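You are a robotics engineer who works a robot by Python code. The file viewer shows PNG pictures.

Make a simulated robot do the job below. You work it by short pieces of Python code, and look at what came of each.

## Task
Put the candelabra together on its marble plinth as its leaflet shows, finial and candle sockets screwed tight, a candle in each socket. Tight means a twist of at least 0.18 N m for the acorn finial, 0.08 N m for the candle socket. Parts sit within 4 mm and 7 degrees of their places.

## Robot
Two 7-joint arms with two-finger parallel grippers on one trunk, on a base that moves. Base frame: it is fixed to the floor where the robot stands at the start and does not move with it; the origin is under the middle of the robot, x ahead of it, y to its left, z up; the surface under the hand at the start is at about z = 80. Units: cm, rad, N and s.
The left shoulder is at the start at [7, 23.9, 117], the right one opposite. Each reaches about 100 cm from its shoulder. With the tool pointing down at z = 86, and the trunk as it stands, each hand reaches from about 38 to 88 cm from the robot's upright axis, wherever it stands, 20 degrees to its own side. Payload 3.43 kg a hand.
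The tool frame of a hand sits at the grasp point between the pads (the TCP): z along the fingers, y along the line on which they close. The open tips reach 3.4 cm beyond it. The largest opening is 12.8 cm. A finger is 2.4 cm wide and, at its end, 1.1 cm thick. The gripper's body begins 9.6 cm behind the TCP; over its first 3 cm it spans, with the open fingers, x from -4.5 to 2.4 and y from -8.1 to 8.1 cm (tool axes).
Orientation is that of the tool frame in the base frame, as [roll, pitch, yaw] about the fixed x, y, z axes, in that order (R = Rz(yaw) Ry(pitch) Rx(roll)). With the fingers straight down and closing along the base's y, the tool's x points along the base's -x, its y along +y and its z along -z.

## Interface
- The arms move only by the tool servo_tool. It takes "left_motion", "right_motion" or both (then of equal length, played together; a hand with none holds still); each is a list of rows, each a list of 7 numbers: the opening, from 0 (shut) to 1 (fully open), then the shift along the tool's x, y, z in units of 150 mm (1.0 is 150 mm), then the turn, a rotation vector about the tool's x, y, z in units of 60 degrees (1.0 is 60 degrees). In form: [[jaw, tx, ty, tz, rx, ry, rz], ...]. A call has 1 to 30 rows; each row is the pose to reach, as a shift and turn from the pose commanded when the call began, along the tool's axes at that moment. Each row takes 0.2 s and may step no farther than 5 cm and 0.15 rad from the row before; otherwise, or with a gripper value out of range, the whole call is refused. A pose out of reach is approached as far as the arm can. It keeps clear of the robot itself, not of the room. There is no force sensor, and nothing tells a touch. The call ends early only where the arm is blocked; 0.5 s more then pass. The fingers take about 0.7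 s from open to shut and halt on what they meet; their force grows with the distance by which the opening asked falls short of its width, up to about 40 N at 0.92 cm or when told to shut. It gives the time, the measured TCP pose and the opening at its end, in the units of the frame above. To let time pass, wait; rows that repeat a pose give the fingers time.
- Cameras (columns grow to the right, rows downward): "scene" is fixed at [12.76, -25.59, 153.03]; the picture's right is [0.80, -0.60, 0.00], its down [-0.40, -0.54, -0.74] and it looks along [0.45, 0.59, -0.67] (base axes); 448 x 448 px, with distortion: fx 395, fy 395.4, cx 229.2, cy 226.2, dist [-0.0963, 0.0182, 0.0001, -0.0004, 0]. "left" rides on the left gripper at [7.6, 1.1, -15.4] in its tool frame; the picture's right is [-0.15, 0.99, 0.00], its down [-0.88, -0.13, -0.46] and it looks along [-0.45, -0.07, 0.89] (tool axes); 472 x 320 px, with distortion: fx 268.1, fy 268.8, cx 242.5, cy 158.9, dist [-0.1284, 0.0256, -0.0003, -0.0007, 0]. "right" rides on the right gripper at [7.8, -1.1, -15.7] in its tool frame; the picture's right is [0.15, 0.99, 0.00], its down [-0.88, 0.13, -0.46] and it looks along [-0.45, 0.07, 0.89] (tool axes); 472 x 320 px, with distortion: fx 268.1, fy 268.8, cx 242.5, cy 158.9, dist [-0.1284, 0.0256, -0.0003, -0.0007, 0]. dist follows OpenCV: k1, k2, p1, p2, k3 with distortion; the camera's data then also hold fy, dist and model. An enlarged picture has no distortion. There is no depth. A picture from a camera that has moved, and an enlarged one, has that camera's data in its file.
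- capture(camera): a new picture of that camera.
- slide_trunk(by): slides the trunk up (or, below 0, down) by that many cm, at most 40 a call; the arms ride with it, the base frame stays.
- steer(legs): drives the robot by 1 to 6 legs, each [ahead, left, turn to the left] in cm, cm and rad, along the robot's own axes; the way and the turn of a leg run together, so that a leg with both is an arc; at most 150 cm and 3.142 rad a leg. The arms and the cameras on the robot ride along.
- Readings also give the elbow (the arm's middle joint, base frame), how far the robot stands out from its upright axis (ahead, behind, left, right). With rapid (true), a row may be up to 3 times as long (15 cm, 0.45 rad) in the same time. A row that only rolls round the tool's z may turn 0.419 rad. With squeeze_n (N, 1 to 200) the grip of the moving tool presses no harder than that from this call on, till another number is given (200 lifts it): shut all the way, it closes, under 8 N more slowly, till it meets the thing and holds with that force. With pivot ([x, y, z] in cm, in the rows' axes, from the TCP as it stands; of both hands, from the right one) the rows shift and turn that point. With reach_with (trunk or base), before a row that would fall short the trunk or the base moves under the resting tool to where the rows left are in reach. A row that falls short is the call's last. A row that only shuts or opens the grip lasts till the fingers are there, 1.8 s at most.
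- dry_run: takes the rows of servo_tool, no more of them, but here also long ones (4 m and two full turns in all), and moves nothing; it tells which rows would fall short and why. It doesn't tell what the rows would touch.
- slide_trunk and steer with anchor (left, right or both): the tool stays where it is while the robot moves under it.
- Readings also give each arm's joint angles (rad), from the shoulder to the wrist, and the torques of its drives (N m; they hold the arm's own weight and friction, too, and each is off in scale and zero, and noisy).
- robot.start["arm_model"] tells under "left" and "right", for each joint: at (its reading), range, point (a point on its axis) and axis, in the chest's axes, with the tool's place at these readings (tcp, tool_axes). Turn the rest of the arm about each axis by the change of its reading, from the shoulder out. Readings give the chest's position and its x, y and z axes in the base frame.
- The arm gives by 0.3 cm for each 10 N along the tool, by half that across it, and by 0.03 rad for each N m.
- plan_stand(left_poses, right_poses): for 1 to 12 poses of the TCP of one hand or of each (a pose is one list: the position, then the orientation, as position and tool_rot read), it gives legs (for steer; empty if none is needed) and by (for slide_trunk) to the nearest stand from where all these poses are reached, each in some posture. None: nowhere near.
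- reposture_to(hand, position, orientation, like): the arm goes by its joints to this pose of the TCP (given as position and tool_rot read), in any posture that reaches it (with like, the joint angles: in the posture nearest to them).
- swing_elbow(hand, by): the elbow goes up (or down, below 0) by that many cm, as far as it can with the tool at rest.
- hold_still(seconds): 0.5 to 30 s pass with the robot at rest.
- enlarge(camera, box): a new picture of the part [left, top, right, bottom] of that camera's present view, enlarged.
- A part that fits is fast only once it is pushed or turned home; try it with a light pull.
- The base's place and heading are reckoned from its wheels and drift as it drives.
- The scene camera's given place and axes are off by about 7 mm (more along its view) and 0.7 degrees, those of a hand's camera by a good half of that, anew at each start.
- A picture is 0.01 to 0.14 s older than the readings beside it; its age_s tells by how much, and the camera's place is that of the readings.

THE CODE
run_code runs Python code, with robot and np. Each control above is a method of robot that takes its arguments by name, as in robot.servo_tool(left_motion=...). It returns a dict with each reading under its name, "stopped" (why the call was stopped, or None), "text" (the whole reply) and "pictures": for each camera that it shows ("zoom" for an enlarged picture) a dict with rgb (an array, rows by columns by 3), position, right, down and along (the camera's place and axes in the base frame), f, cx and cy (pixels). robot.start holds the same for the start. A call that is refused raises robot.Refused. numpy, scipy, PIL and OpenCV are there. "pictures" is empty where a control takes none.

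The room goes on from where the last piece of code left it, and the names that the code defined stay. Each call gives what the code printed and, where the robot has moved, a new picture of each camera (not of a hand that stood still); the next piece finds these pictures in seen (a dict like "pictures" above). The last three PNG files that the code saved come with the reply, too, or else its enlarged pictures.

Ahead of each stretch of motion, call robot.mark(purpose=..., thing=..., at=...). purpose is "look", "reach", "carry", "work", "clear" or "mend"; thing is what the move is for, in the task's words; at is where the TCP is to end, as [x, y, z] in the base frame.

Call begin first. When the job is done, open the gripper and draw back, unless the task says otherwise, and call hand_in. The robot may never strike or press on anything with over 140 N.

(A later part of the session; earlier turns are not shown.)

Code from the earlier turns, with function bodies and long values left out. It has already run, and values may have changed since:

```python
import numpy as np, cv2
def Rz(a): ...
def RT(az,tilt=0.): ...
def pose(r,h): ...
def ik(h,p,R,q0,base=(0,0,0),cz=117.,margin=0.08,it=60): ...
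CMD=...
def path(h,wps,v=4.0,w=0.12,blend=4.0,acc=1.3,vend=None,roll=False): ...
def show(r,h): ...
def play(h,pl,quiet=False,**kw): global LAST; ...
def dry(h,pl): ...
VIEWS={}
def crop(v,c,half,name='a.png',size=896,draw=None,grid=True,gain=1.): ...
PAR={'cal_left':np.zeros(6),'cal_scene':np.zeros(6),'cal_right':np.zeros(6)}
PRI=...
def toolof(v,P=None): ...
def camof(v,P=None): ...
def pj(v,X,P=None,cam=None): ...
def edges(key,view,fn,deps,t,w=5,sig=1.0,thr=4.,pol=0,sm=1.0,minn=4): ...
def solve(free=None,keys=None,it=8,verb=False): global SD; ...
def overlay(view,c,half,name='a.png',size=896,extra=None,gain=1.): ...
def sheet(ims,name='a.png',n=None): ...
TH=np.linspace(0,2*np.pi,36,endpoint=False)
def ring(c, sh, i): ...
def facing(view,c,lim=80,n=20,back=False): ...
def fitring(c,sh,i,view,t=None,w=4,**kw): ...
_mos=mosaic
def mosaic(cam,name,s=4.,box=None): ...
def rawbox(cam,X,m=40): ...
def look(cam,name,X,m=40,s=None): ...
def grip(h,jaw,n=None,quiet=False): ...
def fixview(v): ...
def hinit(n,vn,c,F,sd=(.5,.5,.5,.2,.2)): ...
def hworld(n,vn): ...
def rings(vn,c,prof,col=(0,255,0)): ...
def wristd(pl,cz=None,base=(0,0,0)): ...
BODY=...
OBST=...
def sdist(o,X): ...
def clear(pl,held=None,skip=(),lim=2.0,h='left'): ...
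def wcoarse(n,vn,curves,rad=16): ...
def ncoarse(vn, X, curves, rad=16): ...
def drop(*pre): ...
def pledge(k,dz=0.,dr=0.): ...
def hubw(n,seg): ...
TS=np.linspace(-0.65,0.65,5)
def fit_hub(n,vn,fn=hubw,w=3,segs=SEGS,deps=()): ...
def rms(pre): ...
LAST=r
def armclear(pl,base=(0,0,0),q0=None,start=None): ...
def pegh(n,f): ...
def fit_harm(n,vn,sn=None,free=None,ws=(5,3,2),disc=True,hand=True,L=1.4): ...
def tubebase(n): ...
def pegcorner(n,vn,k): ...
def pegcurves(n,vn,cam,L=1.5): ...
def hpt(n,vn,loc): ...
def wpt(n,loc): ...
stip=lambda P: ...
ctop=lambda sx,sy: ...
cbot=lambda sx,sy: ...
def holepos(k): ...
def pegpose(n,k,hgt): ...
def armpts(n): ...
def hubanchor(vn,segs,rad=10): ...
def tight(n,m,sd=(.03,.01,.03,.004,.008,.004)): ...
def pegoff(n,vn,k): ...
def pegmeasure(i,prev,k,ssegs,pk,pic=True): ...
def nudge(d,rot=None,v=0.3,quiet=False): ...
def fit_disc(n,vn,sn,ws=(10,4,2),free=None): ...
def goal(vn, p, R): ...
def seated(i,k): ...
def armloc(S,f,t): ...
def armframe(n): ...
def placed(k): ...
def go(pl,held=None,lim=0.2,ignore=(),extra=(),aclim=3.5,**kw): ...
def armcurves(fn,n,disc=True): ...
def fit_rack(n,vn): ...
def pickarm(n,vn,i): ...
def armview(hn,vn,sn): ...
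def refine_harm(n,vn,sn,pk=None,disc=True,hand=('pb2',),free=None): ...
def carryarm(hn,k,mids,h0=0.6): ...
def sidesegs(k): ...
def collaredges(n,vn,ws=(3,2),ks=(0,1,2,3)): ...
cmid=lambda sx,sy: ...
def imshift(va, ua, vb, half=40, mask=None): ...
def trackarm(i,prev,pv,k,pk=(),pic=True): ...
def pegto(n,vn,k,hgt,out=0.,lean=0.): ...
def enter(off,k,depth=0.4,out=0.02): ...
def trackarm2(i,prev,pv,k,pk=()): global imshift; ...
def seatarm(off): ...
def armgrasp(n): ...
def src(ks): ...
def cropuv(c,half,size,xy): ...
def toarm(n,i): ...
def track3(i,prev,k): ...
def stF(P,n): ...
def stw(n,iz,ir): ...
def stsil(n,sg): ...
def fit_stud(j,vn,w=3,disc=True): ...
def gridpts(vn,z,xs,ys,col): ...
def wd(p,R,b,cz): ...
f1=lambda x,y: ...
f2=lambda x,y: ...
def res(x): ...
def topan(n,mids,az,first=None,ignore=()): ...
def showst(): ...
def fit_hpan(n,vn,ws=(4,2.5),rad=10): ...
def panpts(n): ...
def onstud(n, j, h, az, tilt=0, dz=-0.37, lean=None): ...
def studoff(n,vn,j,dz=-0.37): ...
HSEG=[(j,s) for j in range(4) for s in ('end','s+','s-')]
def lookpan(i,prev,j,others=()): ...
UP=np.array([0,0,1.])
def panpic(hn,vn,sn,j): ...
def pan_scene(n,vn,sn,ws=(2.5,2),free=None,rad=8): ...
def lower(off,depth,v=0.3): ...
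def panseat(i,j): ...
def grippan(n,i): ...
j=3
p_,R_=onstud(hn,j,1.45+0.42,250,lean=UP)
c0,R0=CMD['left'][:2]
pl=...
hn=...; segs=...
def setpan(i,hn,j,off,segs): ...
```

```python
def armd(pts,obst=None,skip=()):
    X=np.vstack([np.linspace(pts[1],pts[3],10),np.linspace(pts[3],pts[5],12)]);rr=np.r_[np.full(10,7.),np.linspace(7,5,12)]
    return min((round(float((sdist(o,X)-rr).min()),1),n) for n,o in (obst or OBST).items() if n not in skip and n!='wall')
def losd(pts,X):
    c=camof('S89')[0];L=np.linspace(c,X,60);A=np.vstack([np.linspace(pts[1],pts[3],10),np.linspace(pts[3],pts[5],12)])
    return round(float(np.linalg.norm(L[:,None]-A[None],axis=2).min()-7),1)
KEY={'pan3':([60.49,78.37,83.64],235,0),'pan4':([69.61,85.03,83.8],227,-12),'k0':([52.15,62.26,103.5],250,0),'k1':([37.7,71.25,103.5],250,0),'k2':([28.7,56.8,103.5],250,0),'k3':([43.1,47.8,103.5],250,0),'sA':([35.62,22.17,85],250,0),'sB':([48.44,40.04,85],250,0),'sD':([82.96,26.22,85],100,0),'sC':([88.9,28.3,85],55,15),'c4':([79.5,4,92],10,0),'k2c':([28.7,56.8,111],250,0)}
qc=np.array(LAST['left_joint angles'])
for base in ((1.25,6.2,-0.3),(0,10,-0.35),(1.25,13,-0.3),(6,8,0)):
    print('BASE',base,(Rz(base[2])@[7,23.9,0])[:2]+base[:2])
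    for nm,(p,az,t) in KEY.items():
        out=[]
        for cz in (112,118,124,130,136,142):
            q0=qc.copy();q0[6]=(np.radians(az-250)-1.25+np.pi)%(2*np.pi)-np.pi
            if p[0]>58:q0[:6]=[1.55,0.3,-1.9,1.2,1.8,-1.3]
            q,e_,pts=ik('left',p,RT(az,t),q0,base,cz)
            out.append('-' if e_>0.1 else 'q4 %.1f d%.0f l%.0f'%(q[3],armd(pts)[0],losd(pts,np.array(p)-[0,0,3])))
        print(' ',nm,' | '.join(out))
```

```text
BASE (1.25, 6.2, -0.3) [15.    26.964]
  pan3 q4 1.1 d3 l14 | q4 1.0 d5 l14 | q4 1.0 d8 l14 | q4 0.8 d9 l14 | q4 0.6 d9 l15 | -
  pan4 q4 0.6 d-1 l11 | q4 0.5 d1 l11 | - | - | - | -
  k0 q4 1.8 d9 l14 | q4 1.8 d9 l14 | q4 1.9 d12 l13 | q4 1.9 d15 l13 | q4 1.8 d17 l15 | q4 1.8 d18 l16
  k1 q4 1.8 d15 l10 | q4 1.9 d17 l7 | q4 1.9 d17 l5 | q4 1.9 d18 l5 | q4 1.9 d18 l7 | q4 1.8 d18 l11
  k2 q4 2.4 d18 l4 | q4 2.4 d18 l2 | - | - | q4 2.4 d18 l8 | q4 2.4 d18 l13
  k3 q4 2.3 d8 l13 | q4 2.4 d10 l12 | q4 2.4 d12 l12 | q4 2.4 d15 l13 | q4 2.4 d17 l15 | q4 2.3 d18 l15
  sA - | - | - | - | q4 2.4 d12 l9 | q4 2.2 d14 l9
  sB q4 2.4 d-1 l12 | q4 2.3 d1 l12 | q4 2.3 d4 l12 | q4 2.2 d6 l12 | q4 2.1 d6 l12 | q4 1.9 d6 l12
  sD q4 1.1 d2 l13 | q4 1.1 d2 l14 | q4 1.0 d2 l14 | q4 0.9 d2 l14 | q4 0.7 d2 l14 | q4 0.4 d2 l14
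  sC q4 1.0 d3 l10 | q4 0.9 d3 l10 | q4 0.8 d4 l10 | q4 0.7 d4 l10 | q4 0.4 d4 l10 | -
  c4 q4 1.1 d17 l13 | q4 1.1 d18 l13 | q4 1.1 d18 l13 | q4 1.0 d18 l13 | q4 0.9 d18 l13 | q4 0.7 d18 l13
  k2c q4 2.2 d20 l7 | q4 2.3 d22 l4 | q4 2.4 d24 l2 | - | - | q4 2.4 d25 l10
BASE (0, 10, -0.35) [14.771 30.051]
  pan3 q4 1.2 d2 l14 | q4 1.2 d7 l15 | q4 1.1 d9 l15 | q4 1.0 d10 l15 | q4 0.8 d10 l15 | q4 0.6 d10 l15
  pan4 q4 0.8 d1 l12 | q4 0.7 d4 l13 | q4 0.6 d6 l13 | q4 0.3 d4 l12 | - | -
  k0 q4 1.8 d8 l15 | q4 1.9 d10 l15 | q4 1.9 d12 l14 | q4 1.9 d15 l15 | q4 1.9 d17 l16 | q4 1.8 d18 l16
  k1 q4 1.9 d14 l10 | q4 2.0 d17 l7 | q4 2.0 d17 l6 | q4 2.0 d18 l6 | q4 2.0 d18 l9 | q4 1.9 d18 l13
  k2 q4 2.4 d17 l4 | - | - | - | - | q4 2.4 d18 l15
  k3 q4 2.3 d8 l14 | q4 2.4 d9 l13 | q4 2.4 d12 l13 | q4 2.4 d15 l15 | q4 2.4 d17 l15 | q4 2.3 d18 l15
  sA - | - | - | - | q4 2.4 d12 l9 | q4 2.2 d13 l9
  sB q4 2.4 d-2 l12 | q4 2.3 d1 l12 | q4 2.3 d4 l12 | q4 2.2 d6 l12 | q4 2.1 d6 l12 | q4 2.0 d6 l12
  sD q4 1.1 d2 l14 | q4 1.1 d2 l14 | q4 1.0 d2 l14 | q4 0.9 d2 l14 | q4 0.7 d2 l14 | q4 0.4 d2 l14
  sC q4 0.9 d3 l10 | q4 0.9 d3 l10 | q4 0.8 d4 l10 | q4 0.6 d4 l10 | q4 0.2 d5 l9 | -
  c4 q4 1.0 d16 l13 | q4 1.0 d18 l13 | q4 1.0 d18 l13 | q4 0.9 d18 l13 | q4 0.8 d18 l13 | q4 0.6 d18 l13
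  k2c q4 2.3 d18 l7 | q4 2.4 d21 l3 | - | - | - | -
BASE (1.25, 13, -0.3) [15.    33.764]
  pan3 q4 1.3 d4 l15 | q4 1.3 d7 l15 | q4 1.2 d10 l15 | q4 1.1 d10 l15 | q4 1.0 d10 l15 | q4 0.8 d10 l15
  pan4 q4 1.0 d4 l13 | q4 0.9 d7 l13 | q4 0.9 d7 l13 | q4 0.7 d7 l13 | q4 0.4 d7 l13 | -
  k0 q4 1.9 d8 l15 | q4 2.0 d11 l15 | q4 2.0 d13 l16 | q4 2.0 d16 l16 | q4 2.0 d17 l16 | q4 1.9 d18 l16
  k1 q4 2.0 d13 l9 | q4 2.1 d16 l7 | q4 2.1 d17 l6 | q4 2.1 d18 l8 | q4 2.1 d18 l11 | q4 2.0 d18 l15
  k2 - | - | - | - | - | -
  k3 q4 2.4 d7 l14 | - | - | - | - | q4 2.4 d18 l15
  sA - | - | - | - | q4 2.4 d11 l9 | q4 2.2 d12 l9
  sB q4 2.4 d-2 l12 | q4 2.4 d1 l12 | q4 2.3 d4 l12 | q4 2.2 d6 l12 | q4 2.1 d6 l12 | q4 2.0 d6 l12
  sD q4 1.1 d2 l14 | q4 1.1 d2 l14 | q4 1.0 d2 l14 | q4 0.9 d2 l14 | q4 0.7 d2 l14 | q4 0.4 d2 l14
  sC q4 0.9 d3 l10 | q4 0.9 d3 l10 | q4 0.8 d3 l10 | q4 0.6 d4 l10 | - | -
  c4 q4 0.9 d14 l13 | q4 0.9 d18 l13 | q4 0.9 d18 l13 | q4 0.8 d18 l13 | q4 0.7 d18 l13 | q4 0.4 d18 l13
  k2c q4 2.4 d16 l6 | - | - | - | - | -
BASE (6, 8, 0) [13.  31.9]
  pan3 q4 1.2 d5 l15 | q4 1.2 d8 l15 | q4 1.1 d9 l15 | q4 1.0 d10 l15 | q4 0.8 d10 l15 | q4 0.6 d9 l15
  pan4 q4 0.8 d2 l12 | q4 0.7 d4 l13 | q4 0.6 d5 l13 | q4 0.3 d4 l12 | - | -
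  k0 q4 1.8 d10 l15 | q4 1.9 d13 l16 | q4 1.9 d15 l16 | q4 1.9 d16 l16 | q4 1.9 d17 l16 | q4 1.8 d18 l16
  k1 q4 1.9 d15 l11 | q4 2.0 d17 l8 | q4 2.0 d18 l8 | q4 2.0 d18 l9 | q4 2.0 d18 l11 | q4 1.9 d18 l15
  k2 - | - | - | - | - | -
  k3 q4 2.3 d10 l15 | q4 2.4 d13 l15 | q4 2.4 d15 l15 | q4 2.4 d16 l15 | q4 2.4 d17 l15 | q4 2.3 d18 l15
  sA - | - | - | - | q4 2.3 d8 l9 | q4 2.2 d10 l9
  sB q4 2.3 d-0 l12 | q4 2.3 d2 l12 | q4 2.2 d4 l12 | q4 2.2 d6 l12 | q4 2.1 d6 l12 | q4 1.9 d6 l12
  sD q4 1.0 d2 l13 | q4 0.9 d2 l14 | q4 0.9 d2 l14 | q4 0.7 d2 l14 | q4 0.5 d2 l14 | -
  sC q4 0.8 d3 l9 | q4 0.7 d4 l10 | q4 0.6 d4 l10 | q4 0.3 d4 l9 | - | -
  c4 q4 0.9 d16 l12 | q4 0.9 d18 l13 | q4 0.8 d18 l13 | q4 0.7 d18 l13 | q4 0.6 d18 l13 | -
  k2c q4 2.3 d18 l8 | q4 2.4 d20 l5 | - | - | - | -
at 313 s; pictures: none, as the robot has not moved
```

```python
c0,R0=CMD['left'][:2]
robot.mark(purpose='reach',thing='blue drip pan',at=[60.5,78.4,83.6])
pl=path('left',[(c0+[0,0,3.5],R0,7.0,2.0),(np.array([45.5,47.5,112.5]),RT(240,0),7.4)],acc=0.9,w=0.14,blend=3)
if go(pl,ignore=('panOn3',)):
    r0=LAST
    r=robot.steer(legs=[[6,19,0]]);print(r['text']);LAST=r
    print(r0['text'])
```

```text
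clearance {'armOnb3': (1.83, 0), 'panOn3': (0.65, 0)}
arm clearance (14.4, 'finOn', 0) elbow zmin 129.3 end [ 17.   65.2 131.9] q end [ 1.96  1.39 -1.79  2.04  1.71 -1.68 -1.44] err 0.01
7 rows: every row is in reach
left t 315.2 pos [ 45.62  47.61 112.48] err [ 0.12  0.11 -0.02] rot err [-0.002 -0.002  0.005] open 7.33 stopped None
   q [2.016, 1.396, -1.836, 2.059, 1.717, -1.682, -1.429] tau [13.22, -7.36, 10.62, -3.21, -0.26, -0.32, 0.03] elbow [17.03, 65.67, 131.81] chest [0.28, 0.03, 128.23]
time: 317.3
left_position: [51.91, 67.49, 112.47]
left_tool_rot: [-3.14, 0.002, 1.048]
left_opening: 7.33
left_joint angles: [2.014, 1.393, -1.836, 2.056, 1.719, -1.684, -1.435]
left_joint torques: [12.88, -6.66, 10.88, -2.74, -0.21, -0.35, 0.07]
left_elbow: [23.08, 85.32, 131.9]
right_position: [44.42, -12.19, 122.17]
right_tool_rot: [-3.139, -0.003, 2.794]
right_opening: 12.8
right_joint angles: [1.862, 1.157, -1.286, 2.356, -1.082, 1.861, -1.501]
right_joint torques: [13.77, -4.52, 8.67, -3.77, 0.03, 0.07, 0.18]
right_elbow: [32.66, -42.5, 134.76]
trunk travel left (down, up): [-76.1, 17.9]
robot x, y, heading: [6.62, 19.63, -0.001]
stands out: [52.8, 29.9, 73.3, 69.0]
chest position: [6.79, 19.68, 128.1]
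chest axes: [[1.0, 0.0027, -0.0032], [-0.0027, 1.0, -0.0016], [0.0032, 0.0016, 1.0]]
time: 315.2
left_position: [45.62, 47.61, 112.48]
left_tool_rot: [3.139, 0.001, 1.052]
left_opening: 7.33
left_joint angles: [2.016, 1.396, -1.836, 2.059, 1.717, -1.682, -1.429]
left_joint torques: [13.22, -7.36, 10.62, -3.21, -0.26, -0.32, 0.03]
left_elbow: [17.03, 65.67, 131.81]
right_position: [37.99, -32.11, 122.2]
right_tool_rot: [3.139, -0.004, 2.791]
right_opening: 12.8
right_joint angles: [1.862, 1.157, -1.286, 2.356, -1.082, 1.861, -1.503]
right_joint torques: [12.72, -4.33, 8.28, -3.95, 0.0, 0.02, 0.13]
right_elbow: [26.3, -61.76, 134.66]
left joints allow a turn about the tool's z of: [1.571, -4.363]
trunk travel left (down, up): [-76.2, 17.8]
robot x, y, heading: [0.18, 0.09, 0.001]
stands out: [52.7, 29.9, 73.2, 69.2]
chest position: [0.28, 0.03, 128.23]
chest axes: [[1.0, 0.0001, -0.0028], [-0.0001, 1.0, -0.0004], [0.0028, 0.0004, 1.0]]
at 317 s; pictures: scene, right, left
```

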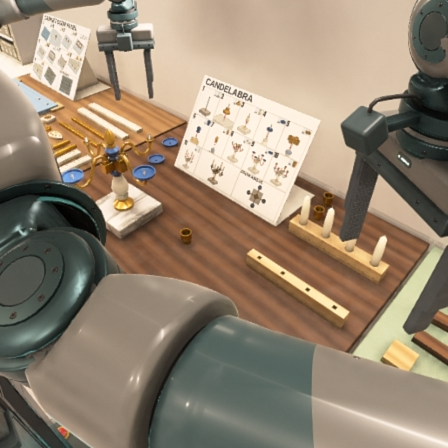

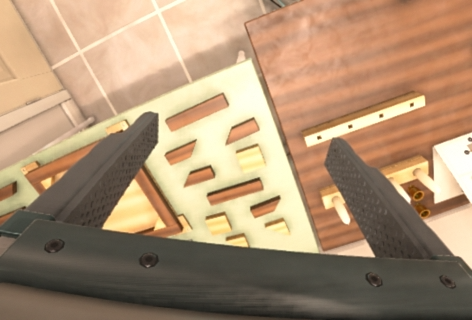

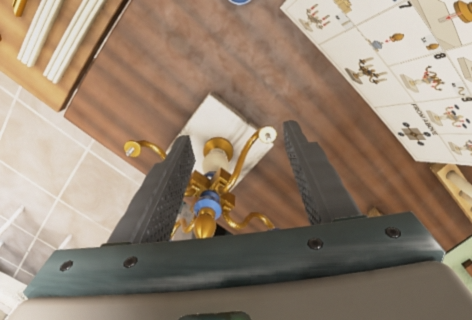

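```python
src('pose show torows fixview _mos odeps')
def chestT(r):return np.array(r['chest position']),np.array(r['chest axes']).T
def yawof(r):A=np.array(r['chest axes']);return np.arctan2(A[0,1],A[0,0])
def ride(r0,r1):
    # carry the commanded pose along with the base
    for h in ('left',):
        p0,R0_=pose(r0,h);p1,R1_=pose(r1,h);c,R,j_=CMD[h];dy=yawof(r1)-yawof(r0)
        CMD[h]=[c+(p1-p0),Rz(dy)@R,j_]
ride(r0,r);print(CMD['left'][0])
v=mosaic('left','L93',4.,[110,80,300,245])
def plq(vn):return [(pj(vn,pledge(k)(PAR,np.linspace(-7.3,7.3,15),VIEWS[vn])),(0,255,0)) for k in range(4)]
h_,w_=v['rgb'].shape[:2]
crop('L93',(w_/2,h_/2),max(w_,h_)/2,'a.png',896,plq('L93')+rings('L93',PAR['st0'][:3],[(0,1.07),(1.45,.21)])+rings('L93',PAR['st1'][:3],[(0,1.07),(1.45,.21)])+[(pj('L93',hubw('hubOn',s)(PAR,TS,None)),(0,255,255)) for s in HSEG])
```

```text
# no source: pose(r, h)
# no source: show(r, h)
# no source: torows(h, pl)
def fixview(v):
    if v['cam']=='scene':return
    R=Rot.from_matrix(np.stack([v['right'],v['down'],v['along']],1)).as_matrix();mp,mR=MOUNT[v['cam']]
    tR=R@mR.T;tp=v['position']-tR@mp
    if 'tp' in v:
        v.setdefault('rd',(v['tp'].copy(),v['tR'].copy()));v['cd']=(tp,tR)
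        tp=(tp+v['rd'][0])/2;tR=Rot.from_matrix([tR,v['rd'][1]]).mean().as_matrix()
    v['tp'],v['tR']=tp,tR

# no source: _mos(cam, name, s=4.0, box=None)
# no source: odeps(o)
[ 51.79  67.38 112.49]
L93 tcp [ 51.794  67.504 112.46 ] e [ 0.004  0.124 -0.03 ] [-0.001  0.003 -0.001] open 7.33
at 317 s; pictures: a.png
```

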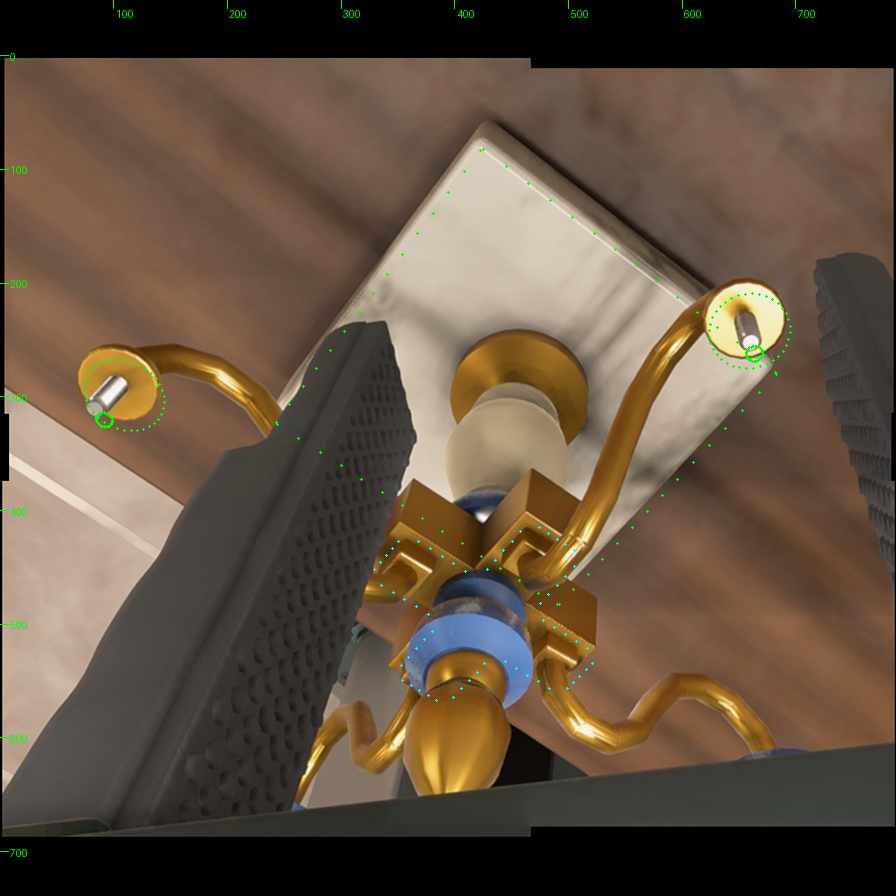

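```python
vn='L93';PRI['n_L93']=(np.zeros(6),np.array([1,1,.06,.0015,.0015,.02]))
segs=[(0,'end'),(0,'s+'),(0,'s-'),(1,'s-'),(3,'end'),(3,'s+')]
d=ncoarse(vn,PAR['hubOn'][:3],[(hubw('hubOn',s),TS) for s in segs]+[(stw('st%d'%j,4,0),TH) for j in (0,1)],18);print(d)
for w_ in (4,2.5):
    fit_hub('hubOn',vn,w=w_,segs=segs)
    edges('pl0',vn,pledge(0),['rod','plS'],np.r_[np.linspace(-6.5,-4,5),np.linspace(-1,6.5,14)],w=w_+1,thr=3);edges('pl1',vn,pledge(1),['rod','plS'],np.linspace(-6.5,3,18),w=w_+1,thr=3)
    edges('pl3',vn,pledge(3),['rod','plS'],np.linspace(-6.5,5,18),w=w_+1,thr=3)
    fitring('footOn','footS',2,vn,facing(vn,PAR['footOn'],80),w=w_)
    for j in (0,1):
        fit_stud(j,vn,w=w_);edges('st%d_d2'%j,vn,stw('st%d'%j,4,0),['st%d'%j,'stS'],facing(vn,PAR['st%d'%j],130,16,True),w=w_,thr=2)
    solve(['n_L93','st0','st1'])
print(PAR['n_L93']);showst()
sheet([overlay(vn,PAR['rod'][:2].tolist()+[90],330,None,600)]+[overlay(vn,PAR['st%d'%j][:3],55,None,300) for j in (0,1)])
```

```text
[ -5. -10.]
[-0.101 -0.389 -0.01  -0.002  0.001 -0.003]
0 [52.125 62.221 98.903  0.007  0.006] [12.018 -0.032  0.262] [0.008 0.004] (97, np.float64(0.32))
1 [37.728 71.223 98.899 -0.035 -0.004] [12.007 -0.043  0.258] [0.004 0.035] (137, np.float64(0.59))
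2 [28.689 56.831 98.945  0.     0.   ] [12.03  -0.045  0.305] [0. 0.] (117, np.float64(0.92))
3 [43.084 47.807 98.924  0.005  0.002] [12.014 -0.063  0.283] [-0.001  0.005] (117, np.float64(0.36))
at 317 s; pictures: a.png
```

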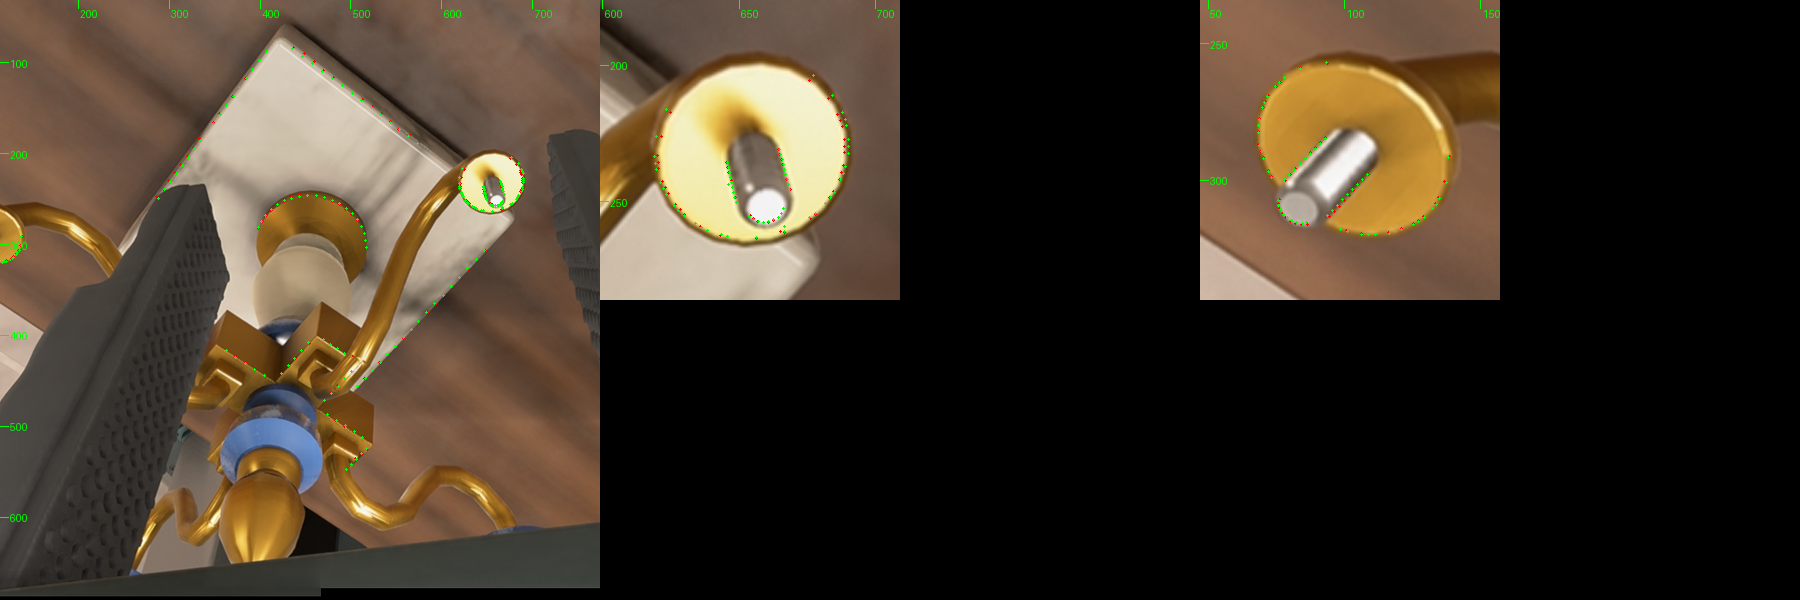

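```python
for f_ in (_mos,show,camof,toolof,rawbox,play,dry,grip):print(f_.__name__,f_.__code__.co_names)
DRIFT=[np.eye(3),np.zeros(3)]   # world = A@reckoned + b
pose0=pose;fixview0=fixview
def pose(r,h):
    p,R=pose0(r,h);return DRIFT[0]@p+DRIFT[1],DRIFT[0]@R
def fixview(v):
    if v['cam']!='scene':
        v['position']=DRIFT[0]@np.array(v['position'])+DRIFT[1]
        for k_ in ('right','down','along'):v[k_]=DRIFT[0]@np.array(v[k_])
    fixview0(v)
def adddrift(vn,psi=None):
    n=PAR['n_'+vn];ref=VIEWS[vn]['tp'];A=Rz(n[5] if psi is None else psi);b=ref-A@ref+np.r_[n[:2],0]
    DRIFT[0],DRIFT[1]=A@DRIFT[0],A@DRIFT[1]+b
    c,R,j_=CMD['left'];CMD['left']=[A@c+b,A@R,j_]
def curbase():
    p=DRIFT[0]@np.array(LAST['chest position'])+DRIFT[1];return (float(p[0])-0.3,float(p[1]),float(yawof(LAST)+np.arctan2(DRIFT[0][1,0],DRIFT[0][0,0])))
adddrift('L93',-0.002);print(curbase(),CMD['left'][0])
_armclear,_wristd=armclear,wristd
def armclear(pl,base=None,q0=None,start=None):return _armclear(pl,base or curbase(),q0,start)
def wristd(pl,cz=None,base=None):return _wristd(pl,cz,base or curbase())
look('left','L94',[PAR['hubOn'][:3]],60);print(hubanchor('L94',segs,10),PAR['n_L94'])
g=np.r_[PAR['pan3h'][:2],83.64];R=RT(235,0)
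pl=path('left',[(np.array([57,74.5,100.]),R,7.4),(g+[0,0,4],R,7.4,3.0),(g,R,7.4,1.0)],acc=0.9,w=0.14,blend=3);print(len(pl),wristd(pl));clear(pl);armclear(pl);dry('left',pl)
g=np.r_[PAR['pan4h'][:2],83.64]
pl=path('left',[(np.array([62,78.5,104.]),R,7.4),(g+[0,0,4],R,7.4,3.0),(g,R,7.4,1.0)],acc=0.9,w=0.14,blend=3);print(len(pl),wristd(pl));clear(pl);armclear(pl);dry('left',pl)
```

```text
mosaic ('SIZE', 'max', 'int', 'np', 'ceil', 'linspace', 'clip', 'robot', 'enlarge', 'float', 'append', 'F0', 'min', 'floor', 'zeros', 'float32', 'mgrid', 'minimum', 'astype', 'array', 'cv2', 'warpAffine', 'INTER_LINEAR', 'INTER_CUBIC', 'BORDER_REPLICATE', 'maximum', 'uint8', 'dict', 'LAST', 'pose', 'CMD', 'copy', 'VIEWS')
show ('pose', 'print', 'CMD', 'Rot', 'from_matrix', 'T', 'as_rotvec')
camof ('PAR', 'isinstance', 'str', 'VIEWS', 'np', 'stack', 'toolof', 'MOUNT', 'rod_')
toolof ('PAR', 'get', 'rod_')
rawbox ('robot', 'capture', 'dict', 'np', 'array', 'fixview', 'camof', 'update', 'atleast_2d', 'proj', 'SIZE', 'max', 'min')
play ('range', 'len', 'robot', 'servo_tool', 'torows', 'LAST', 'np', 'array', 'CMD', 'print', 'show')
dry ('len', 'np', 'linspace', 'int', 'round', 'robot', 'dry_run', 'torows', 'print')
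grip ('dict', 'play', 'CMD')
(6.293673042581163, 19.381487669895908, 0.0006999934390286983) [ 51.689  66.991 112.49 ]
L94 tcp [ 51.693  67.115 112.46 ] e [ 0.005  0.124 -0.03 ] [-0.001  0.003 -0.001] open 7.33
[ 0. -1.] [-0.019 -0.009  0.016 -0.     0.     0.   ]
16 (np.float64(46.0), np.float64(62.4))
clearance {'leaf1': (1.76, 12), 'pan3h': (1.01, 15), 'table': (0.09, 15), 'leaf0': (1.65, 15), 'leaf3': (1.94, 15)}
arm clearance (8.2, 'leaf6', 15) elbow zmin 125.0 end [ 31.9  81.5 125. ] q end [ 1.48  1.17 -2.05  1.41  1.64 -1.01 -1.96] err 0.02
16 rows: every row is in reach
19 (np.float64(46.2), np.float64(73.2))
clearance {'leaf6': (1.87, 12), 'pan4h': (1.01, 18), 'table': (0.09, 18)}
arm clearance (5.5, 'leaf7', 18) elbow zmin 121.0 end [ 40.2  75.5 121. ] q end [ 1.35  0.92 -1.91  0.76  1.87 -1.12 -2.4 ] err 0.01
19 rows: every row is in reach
at 317 s; pictures: scene, 1178_zoom.png, 1179_zoom.png, 1180_zoom.png
```

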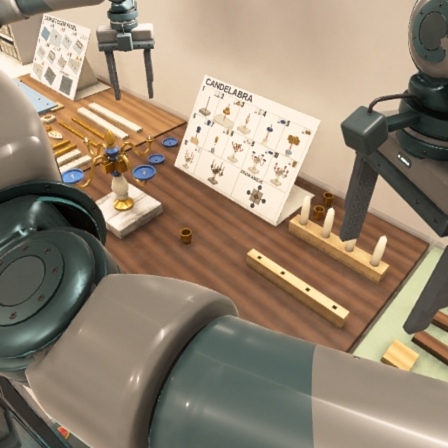

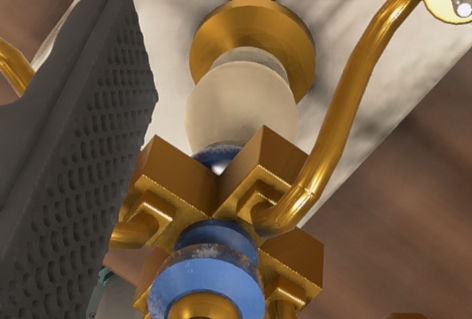

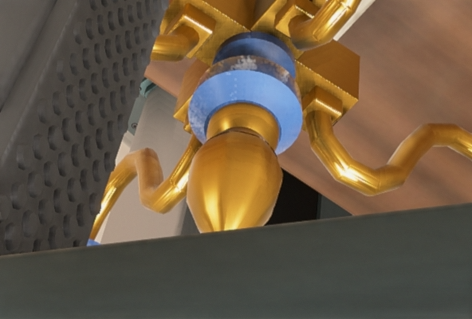

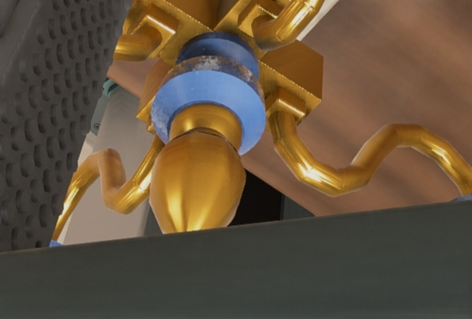

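```python
def scam():
    pass
ZP=83.64
ok=topan('pan3h',[(np.array([57,75,100.]),RT(248,0),7.4)],250)
def lookatpan(n,i):
    vn='L%d'%i;look('left',vn,[PAR[n]+d_ for d_ in ([3,3,0],[-3,-3,0],[3,-3,0],[-3,3,0])],20)
    hinit('tmpp',vn,PAR[n],np.eye(3),(.5,.5,.15,.005,.005));drop('tmpp');fit_hpan('tmpp',vn,rad=18);print(hworld('tmpp',vn)[0],PAR[n]);return vn
if ok:
    vn=lookatpan('pan3h',95)
    if np.abs(PAR['tmpp'][:2]).max()<0.35 and 3.05<PAR['tmpp'][2]<3.42:
        PAR['pan3h']=hworld('tmpp',vn)[0];hn,vn=grippan('pan3h',96)
    overlay(vn,PAR['pan3h'],200,'a.png',500)
```

```text
16 (np.float64(46.0), np.float64(62.4))
clearance {'pan3h': (1.01, 15), 'table': (0.09, 15), 'leaf3': (1.83, 15)}
arm clearance (8.2, 'leaf6', 15) elbow zmin 125.1 end [ 31.9  81.5 125.1] q end [ 1.48  1.17 -2.05  1.41  1.64 -1.01 -1.7 ] err 0.02
16 rows: every row is in reach
left t 320.9 pos [60.412 78.274 83.63 ] err [-0.075 -0.097 -0.01 ] rot err [-0.007  0.004  0.001] open 7.33 stopped None
   q [1.477, 1.189, -2.035, 1.429, 1.621, -1.019, -1.686] tau [17.32, 3.65, 9.58, -3.21, -0.37, -0.18, 0.02] elbow [31.52, 82.24, 124.78] chest [6.8, 19.77, 128.13]
L95 tcp [60.397 78.296 83.625] e [-0.09  -0.076 -0.015] [-0.005  0.004  0.001] open 7.33
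tmpp [ 0.04   0.174  3.345 -0.     0.001] (84, np.float64(0.45))
[60.562 78.256 80.279] [60.487 78.371 80.359]
left t 321.5 pos [60.442 78.254 83.63 ] err [-0.045 -0.118 -0.01 ] rot err [-0.007  0.004  0.001] open 5.26 stopped None
   q [1.477, 1.187, -2.035, 1.428, 1.623, -1.019, -1.688] tau [17.03, 3.34, 9.34, -3.04, -0.3, -0.18, 0.01] elbow [31.52, 82.24, 124.78] chest [6.78, 19.76, 128.13]
L96 tcp [60.428 78.273 83.627] e [-0.059 -0.098 -0.013] [-0.005  0.004  0.001] open 5.26
hp96 [ 0.033 -0.026  3.324  0.003  0.02 ] (84, np.float64(0.37))
[60.401 78.295 80.303]
at 322 s; pictures: scene, left, a.png
```

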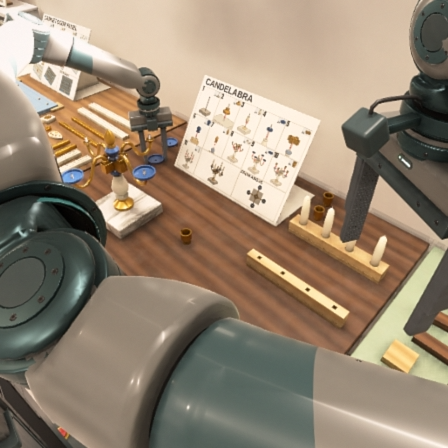

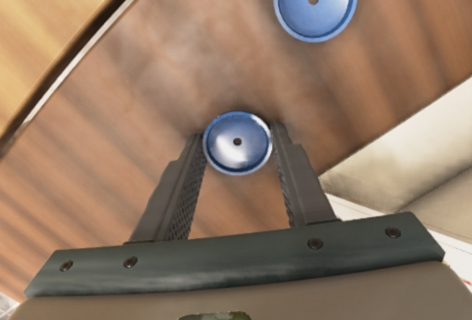

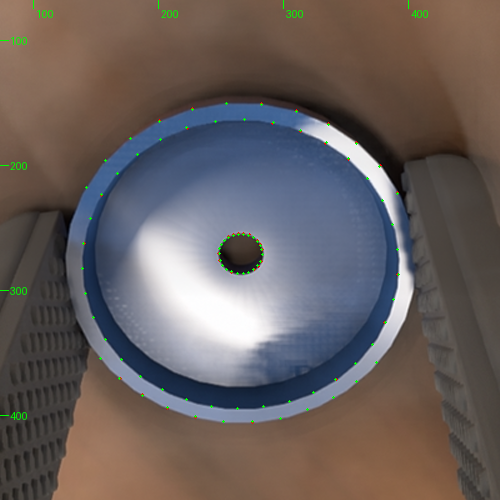

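```python
look('left','L97',[PAR['pan4h']+d_ for d_ in ([3,3,0],[-3,-3,0],[3,-3,0],[-3,3,0])],10)
drop('pan4h');PRI['pan4h']=(PAR['pan4h'].copy(),np.array([.3,.3,.04]));PAR['pan4h'][2]=80.31;PRI['pan4h'][0][2]=80.31
u=pj('L97',ring('pan4h','panS',1)(PAR,TH,None));hh,ww=VIEWS['L97']['rgb'].shape[:2];tt=TH[(u[:,1]>25)&(u[:,0]>25)&(u[:,0]<ww-25)]
print(wcoarse('pan4h','L97',[(ring('pan4h','panS',1),tt),(ring('pan4h','panS',2),tt)],18))
for w_ in (4,2):
    fitring('pan4h','panS',1,'L97',tt,w=w_);fitring('pan4h','panS',2,'L97',tt,w=w_);solve(['pan4h'])
print(PAR['pan4h'],rms('pan4h'))
j=1;p_,R_=onstud(hn,j,1.45+0.42,250,lean=UP);c0,R0=CMD['left'][:2]
pl=path('left',[(c0+[0,0,3],R0,None,1.5),(np.array([52,77,100.]),R0,None),(p_+[3,1.2,3.2],R_,None,3),(p_+[0,0,1.8],R_,None,2.),(p_,R_,None,0.8)],acc=0.8,w=0.14,blend=3);print(len(pl),wristd(pl))
robot.mark(purpose='carry',thing='blue drip pan',at=[float(x) for x in p_-[0,0,1.8]])
if go(pl,panpts(hn),ignore=('table',)):
    hn,vn,sn=lookpan(98,hn,j)
    segs=[(1,'end'),(1,'s+'),(1,'s-'),(0,'end'),(0,'s+'),(2,'s-')]
    print(hubanchor(vn,segs,14),PAR['n_'+vn]);studoff(hn,vn,j);print(pan_scene(hn,vn,sn));off=studoff(hn,vn,j);panpic(hn,vn,sn,j)
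```

```text
L97 tcp [60.428 78.273 83.627] e [-0.059 -0.098 -0.013] [-0.005  0.004  0.001] open 5.26
[9. 4.]
[69.714 84.907 80.298] (34, np.float64(0.31))
18 (np.float64(37.0), np.float64(62.2))
clearance {'table': (-0.04, 0), 'leaf3': (1.98, 0), 'stud1': (0.37, 17), 'armOnb1': (1.77, 17)}
arm clearance (8.3, 'leaf6', 0) elbow zmin 125.1 end [  6.7  85.6 125.4] q end [ 1.89  1.8  -1.84  2.32  1.55 -1.63 -1.39] err 0.02
18 rows: every row is in reach
left t 325.5 pos [ 37.578  71.35  104.47 ] err [-0.103  0.088  0.008] rot err [-0.     0.002 -0.001] open 5.26 stopped None
   q [1.93, 1.813, -1.864, 2.334, 1.548, -1.651, -1.389] tau [3.69, -5.56, 9.39, -1.75, -0.39, -0.2, 0.04] elbow [6.58, 85.76, 125.06] chest [6.53, 19.59, 128.32]
L98 tcp [ 37.569  71.314 104.432] e [-0.111  0.052 -0.03 ] [ 0.     0.002 -0.   ] open 5.26
hp98 [ 0.031 -0.028  3.314  0.005  0.021] (84, np.float64(0.48))
[-4.  2.] [ 0.08   0.001  0.006 -0.    -0.     0.001]
bottom - tip [-0.04   0.053  0.406] axis [ 0.002 -0.002] stud [-0.004  0.035] n [ 0.08   0.001  0.006 -0.    -0.     0.001]
[-2. -3.]
bottom - tip [-0.059  0.138  0.512] axis [ 0.002 -0.002] stud [-0.004  0.035] n [ 0.061  0.086  0.113 -0.    -0.     0.001]
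at 326 s; pictures: scene, left, a.png
```

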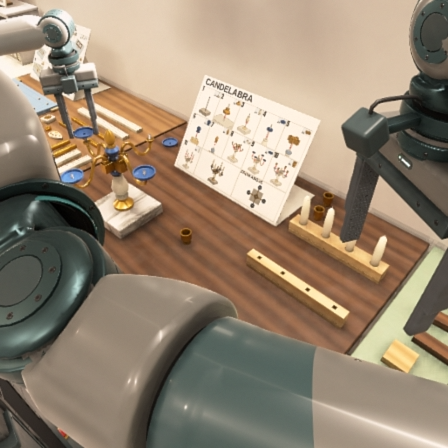

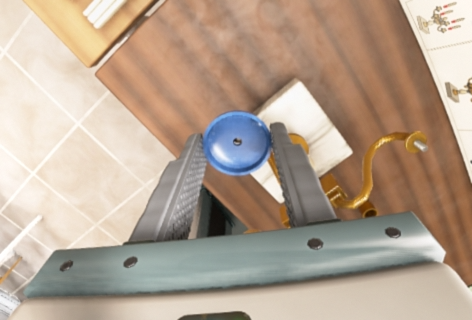

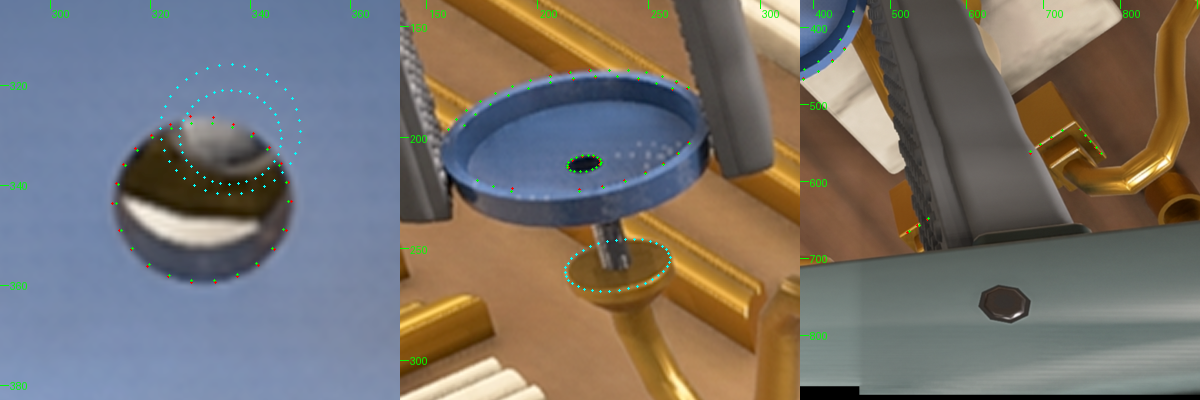

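```python
def setpan(i,hn,j,off):
    h0=PAR[hn].copy();robot.mark(purpose='carry',thing='blue drip pan',at=[float(x) for x in CMD['left'][0]-[0,0,1.9]])
    v0=VIEWS['L'+hn[2:]]
    lower(off,0.55)
    hn,vn,sn=lookpan(i,hn,j);o1=off+VIEWS[vn]['tp']-v0['tp'];print('now',o1)
    if abs(PAR[hn][2]-h0[2])<0.08 and np.abs(PAR[hn][3:]-h0[3:]).max()<0.03:
        nudge(np.array([-0.4*o1[0],-0.4*o1[1],-(1.45-0.55)+0.03]),v=0.4)
        robot.mark(purpose='clear',thing='blue drip pan',at=[float(x) for x in CMD['left'][0]])
        grip('left',6.8);panseat(i+1,j);return True
    panpic(hn,vn,sn,j)
setpan(99,hn,j,np.array([-0.11,0.065,0.47]))
```

```text
left t 326.8 pos [ 37.947  71.199 103.63 ] err [0.157 0.002 0.188] rot err [ 0.     0.003 -0.001] open 5.26 stopped None
   q [1.913, 1.806, -1.885, 2.332, 1.527, -1.621, -1.384] tau [3.22, -5.16, 9.47, -1.39, -0.33, 0.06, -0.02] elbow [6.75, 85.96, 125.19] chest [6.53, 19.6, 128.32]
L99 tcp [ 37.91   71.201 103.56 ] e [0.12  0.004 0.118] [0.    0.003 0.001] open 5.26
hp99 [ 0.036 -0.027  3.302  0.006  0.019] (84, np.float64(0.47))
now [ 0.231 -0.048 -0.402]
left t 327.9 pos [ 37.647  71.069 102.66 ] err [-0.051 -0.146  0.088] rot err [ 0.     0.003 -0.001] open 5.26 stopped None
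   q [1.897, 1.813, -1.901, 2.335, 1.506, -1.597, -1.386] tau [3.19, -4.81, 9.89, -1.91, -0.19, -0.35, -0.01] elbow [6.51, 86.04, 124.98] chest [6.54, 19.59, 128.32]
left t 328.5 pos [ 37.687  71.199 102.62 ] err [-0.011 -0.016  0.048] rot err [-0.002  0.004 -0.001] open 6.78 stopped None
   q [1.897, 1.815, -1.899, 2.335, 1.506, -1.599, -1.389] tau [3.21, -5.0, 9.64, -1.86, -0.3, -0.27, -0.01] elbow [6.47, 85.79, 125.34] chest [6.54, 19.58, 128.32]
L100 tcp [ 37.634  71.149 102.63 ] e [-0.064 -0.067  0.058] [-0.001  0.004 -0.   ] open 6.78
at 329 s; pictures: scene, left, a.png
```

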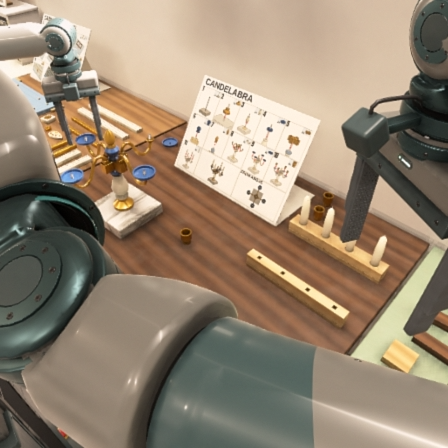

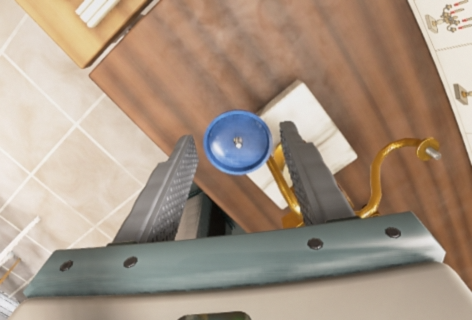

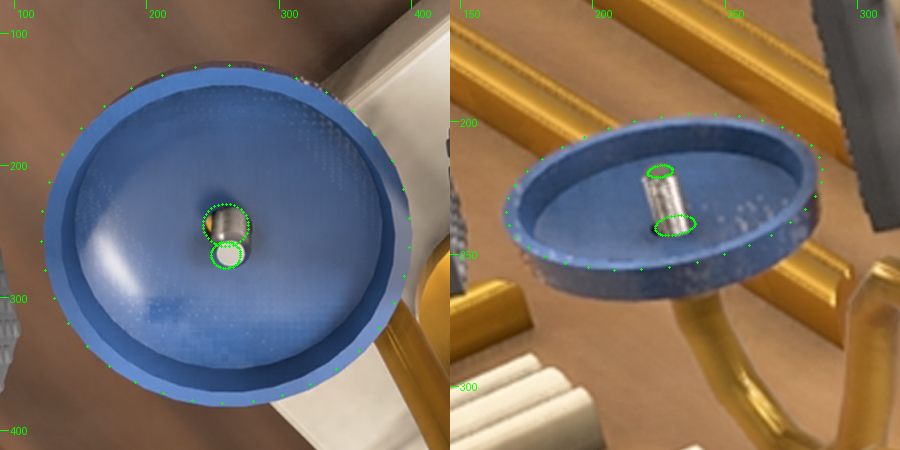

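```python
c0,R0=CMD['left'][:2];ZP=83.6
ok=topan('pan4h',[(c0+[0,0,3.5],R0,7.0,2.0),(c0+[10,6,5],RT(250,0),7.4),(np.array([66,84,99.]),RT(250,0),7.4)],250,ignore=('panOn1',))
if ok:
    vn=lookatpan('pan4h',101)
    if np.abs(PAR['tmpp'][:2]).max()<0.35 and 3.05<PAR['tmpp'][2]<3.42:
        PAR['pan4h']=hworld('tmpp',vn)[0];hn,vn=grippan('pan4h',102)
    overlay(vn,PAR['pan4h'],200,'a.png',500)
```

```text
22 (np.float64(37.2), np.float64(73.5))
clearance {'armOnb1': (1.87, 0), 'panOn1': (0.63, 0), 'pan4h': (0.87, 21), 'table': (0.05, 21)}
arm clearance (5.4, 'leaf7', 21) elbow zmin 120.8 end [ 40.4  74.9 120.8] q end [ 1.34  0.91 -1.91  0.73  1.88 -1.12 -2.15] err 0.02
22 rows: every row is in reach
left t 334.0 pos [69.605 84.796 83.5  ] err [-0.109 -0.112 -0.1  ] rot err [-0.003  0.004 -0.001] open 7.47 stopped None
   q [1.354, 0.948, -1.894, 0.81, 1.838, -1.127, -2.098] tau [22.96, 7.49, 6.93, -4.29, -0.4, -0.2, 0.09] elbow [39.58, 76.57, 121.18] chest [6.68, 19.78, 128.04]
L101 tcp [69.582 84.765 83.521] e [-0.132 -0.142 -0.079] [-0.001  0.004  0.   ] open 7.47
tmpp [ 0.193  0.072  3.272  0.    -0.001] (84, np.float64(0.31))
[69.702 84.919 80.248] [69.714 84.907 80.298]
left t 334.8 pos [69.645 84.806 83.54 ] err [-0.069 -0.102 -0.06 ] rot err [-0.002  0.006 -0.001] open 5.17 stopped None
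   q [1.354, 0.946, -1.892, 0.805, 1.84, -1.129, -2.101] tau [21.85, 6.55, 7.35, -4.68, -0.29, -0.24, -0.01] elbow [39.95, 76.36, 121.31] chest [6.68, 19.78, 128.04]
L102 tcp [69.604 84.742 83.577] e [-0.11  -0.165 -0.023] [-0.002  0.006  0.001] open 5.17
hp102 [ 0.18  -0.016  3.306  0.002  0.008] (84, np.float64(0.27))
[69.631 84.909 80.271]
at 335 s; pictures: scene, left, a.png
```

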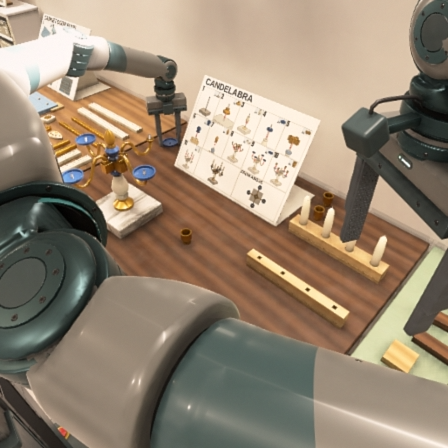

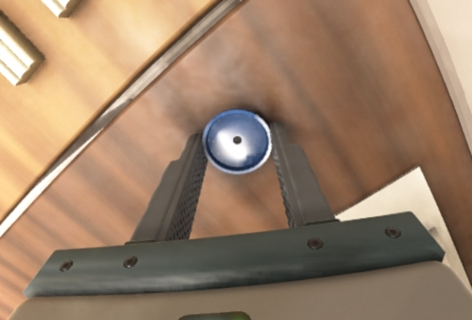

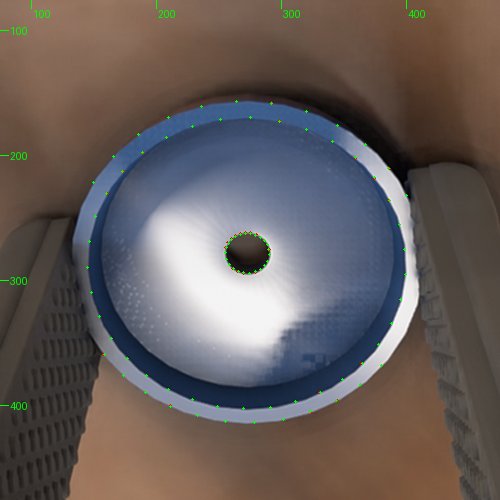

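```python
j=0;p_,R_=onstud(hn,j,1.45+0.42,250,lean=UP);c0,R0=CMD['left'][:2]
pl=path('left',[(c0+[0,0,3],R0,None,1.5),(np.array([62,78,99.]),R0,None),(p_+[2,3,3.2],R_,None,3),(p_+[0,0,1.8],R_,None,2.),(p_,R_,None,0.8)],acc=0.8,w=0.14,blend=3);print(len(pl),wristd(pl))
robot.mark(purpose='carry',thing='blue drip pan',at=[float(x) for x in p_-[0,0,1.8]])
if go(pl,panpts(hn),ignore=('table',)):
    hn,vn,sn=lookpan(103,hn,j)
    segs=[(0,'end'),(0,'s+'),(0,'s-'),(1,'s-'),(3,'s+')]
    studoff(hn,vn,j);print(pan_scene(hn,vn,sn));off=studoff(hn,vn,j);panpic(hn,vn,sn,j)
```

```text
20 (np.float64(43.1), np.float64(73.1))
clearance {'table': (-0.05, 0), 'leaf6': (1.41, 5), 'stud0': (0.37, 19), 'armOn0': (1.96, 19), 'armOnb0': (1.77, 19)}
arm clearance (5.5, 'leaf8', 0) elbow zmin 121.0 end [ 26.3  83.9 130.9] q end [ 1.83  1.32 -1.89  2.13  1.6  -1.48 -1.12] err 0.02
20 rows: every row is in reach
left t 339.2 pos [ 52.119  62.041 104.56 ] err [ 0.04  -0.012  0.111] rot err [-0.003  0.005 -0.001] open 5.13 stopped None
   q [1.834, 1.328, -1.876, 2.145, 1.602, -1.491, -1.115] tau [13.42, -2.41, 9.98, -2.55, -0.37, -0.21, -0.01] elbow [26.19, 84.46, 130.78] chest [6.69, 19.7, 128.3]
L103 tcp [ 52.001  62.039 104.523] e [-0.078 -0.013  0.074] [-0.002  0.005  0.   ] open 5.13
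hp103 [ 0.175 -0.017  3.304  0.003  0.01 ] (83, np.float64(0.32))
bottom - tip [-0.099 -0.025  0.495] axis [0.006 0.002] stud [ 0.006 -0.007] n [0. 0. 0. 0. 0. 0.]
[-2. -4.]
bottom - tip [-0.097  0.077  0.659] axis [0.007 0.002] stud [ 0.006 -0.007] n [ 0.003  0.102  0.164 -0.     0.     0.   ]
at 339 s; pictures: scene, left, a.png
```

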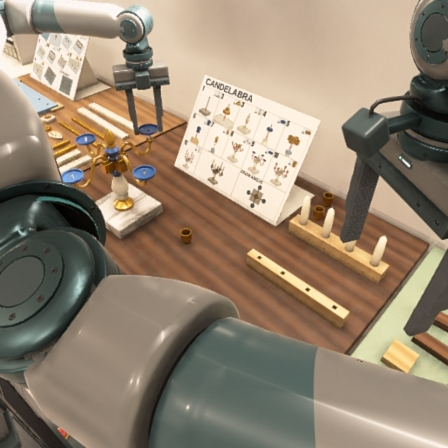

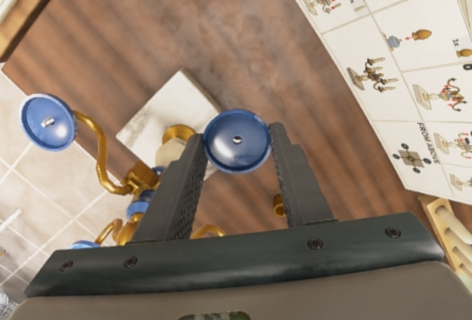

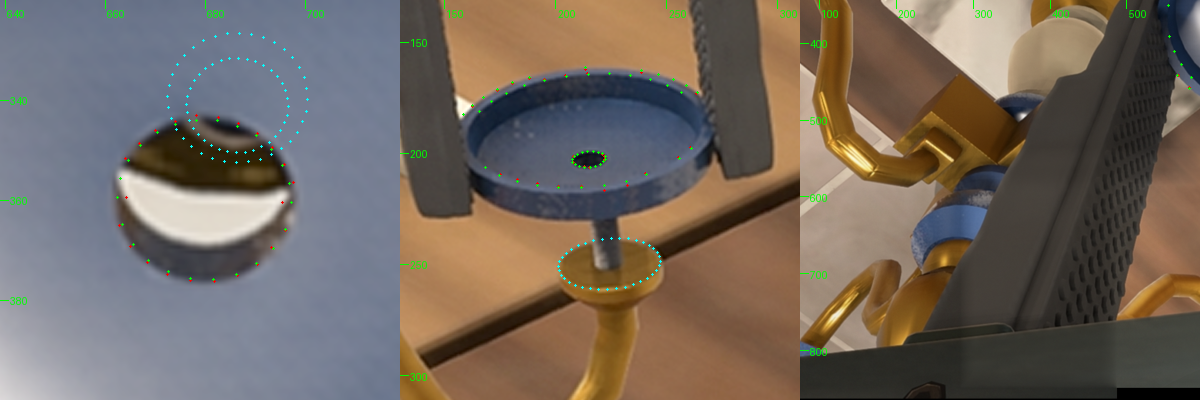

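```python
setpan(104,hn,j,np.array([-0.11,0.02,0.58]))
```

```text
left t 340.8 pos [ 52.199  62.07  103.29 ] err [ 0.01   0.038 -0.029] rot err [-0.003  0.005 -0.001] open 5.13 stopped None
   q [1.808, 1.325, -1.883, 2.143, 1.58, -1.466, -1.112] tau [13.45, -2.19, 10.21, -2.24, -0.4, -0.21, 0.01] elbow [26.45, 84.45, 130.44] chest [6.7, 19.71, 128.3]
L104 tcp [ 52.087  61.981 103.282] e [-0.103 -0.051 -0.037] [-0.001  0.005  0.   ] open 5.13
hp104 [ 0.176 -0.015  3.301  0.003  0.009] (84, np.float64(0.35))
now [-0.025 -0.038 -0.661]
left t 342.0 pos [ 52.149  61.95  102.5  ] err [-0.05  -0.097  0.051] rot err [-0.003  0.005 -0.001] open 5.13 stopped None
   q [1.791, 1.323, -1.888, 2.142, 1.566, -1.449, -1.11] tau [13.31, -2.61, 10.55, -2.74, -0.34, -0.23, 0.08] elbow [26.53, 84.27, 130.23] chest [6.69, 19.7, 128.3]
left t 342.5 pos [ 52.319  61.92  102.46 ] err [ 0.119 -0.127  0.011] rot err [-0.002  0.007 -0.001] open 6.79 stopped None
   q [1.791, 1.321, -1.888, 2.138, 1.567, -1.449, -1.112] tau [13.54, -2.6, 10.61, -2.64, -0.26, -0.3, 0.02] elbow [26.6, 84.32, 130.38] chest [6.7, 19.7, 128.3]
L105 tcp [ 52.26   61.904 102.436] e [ 0.061 -0.143 -0.013] [-0.002  0.006 -0.   ] open 6.79
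at 343 s; pictures: scene, left, a.png
```

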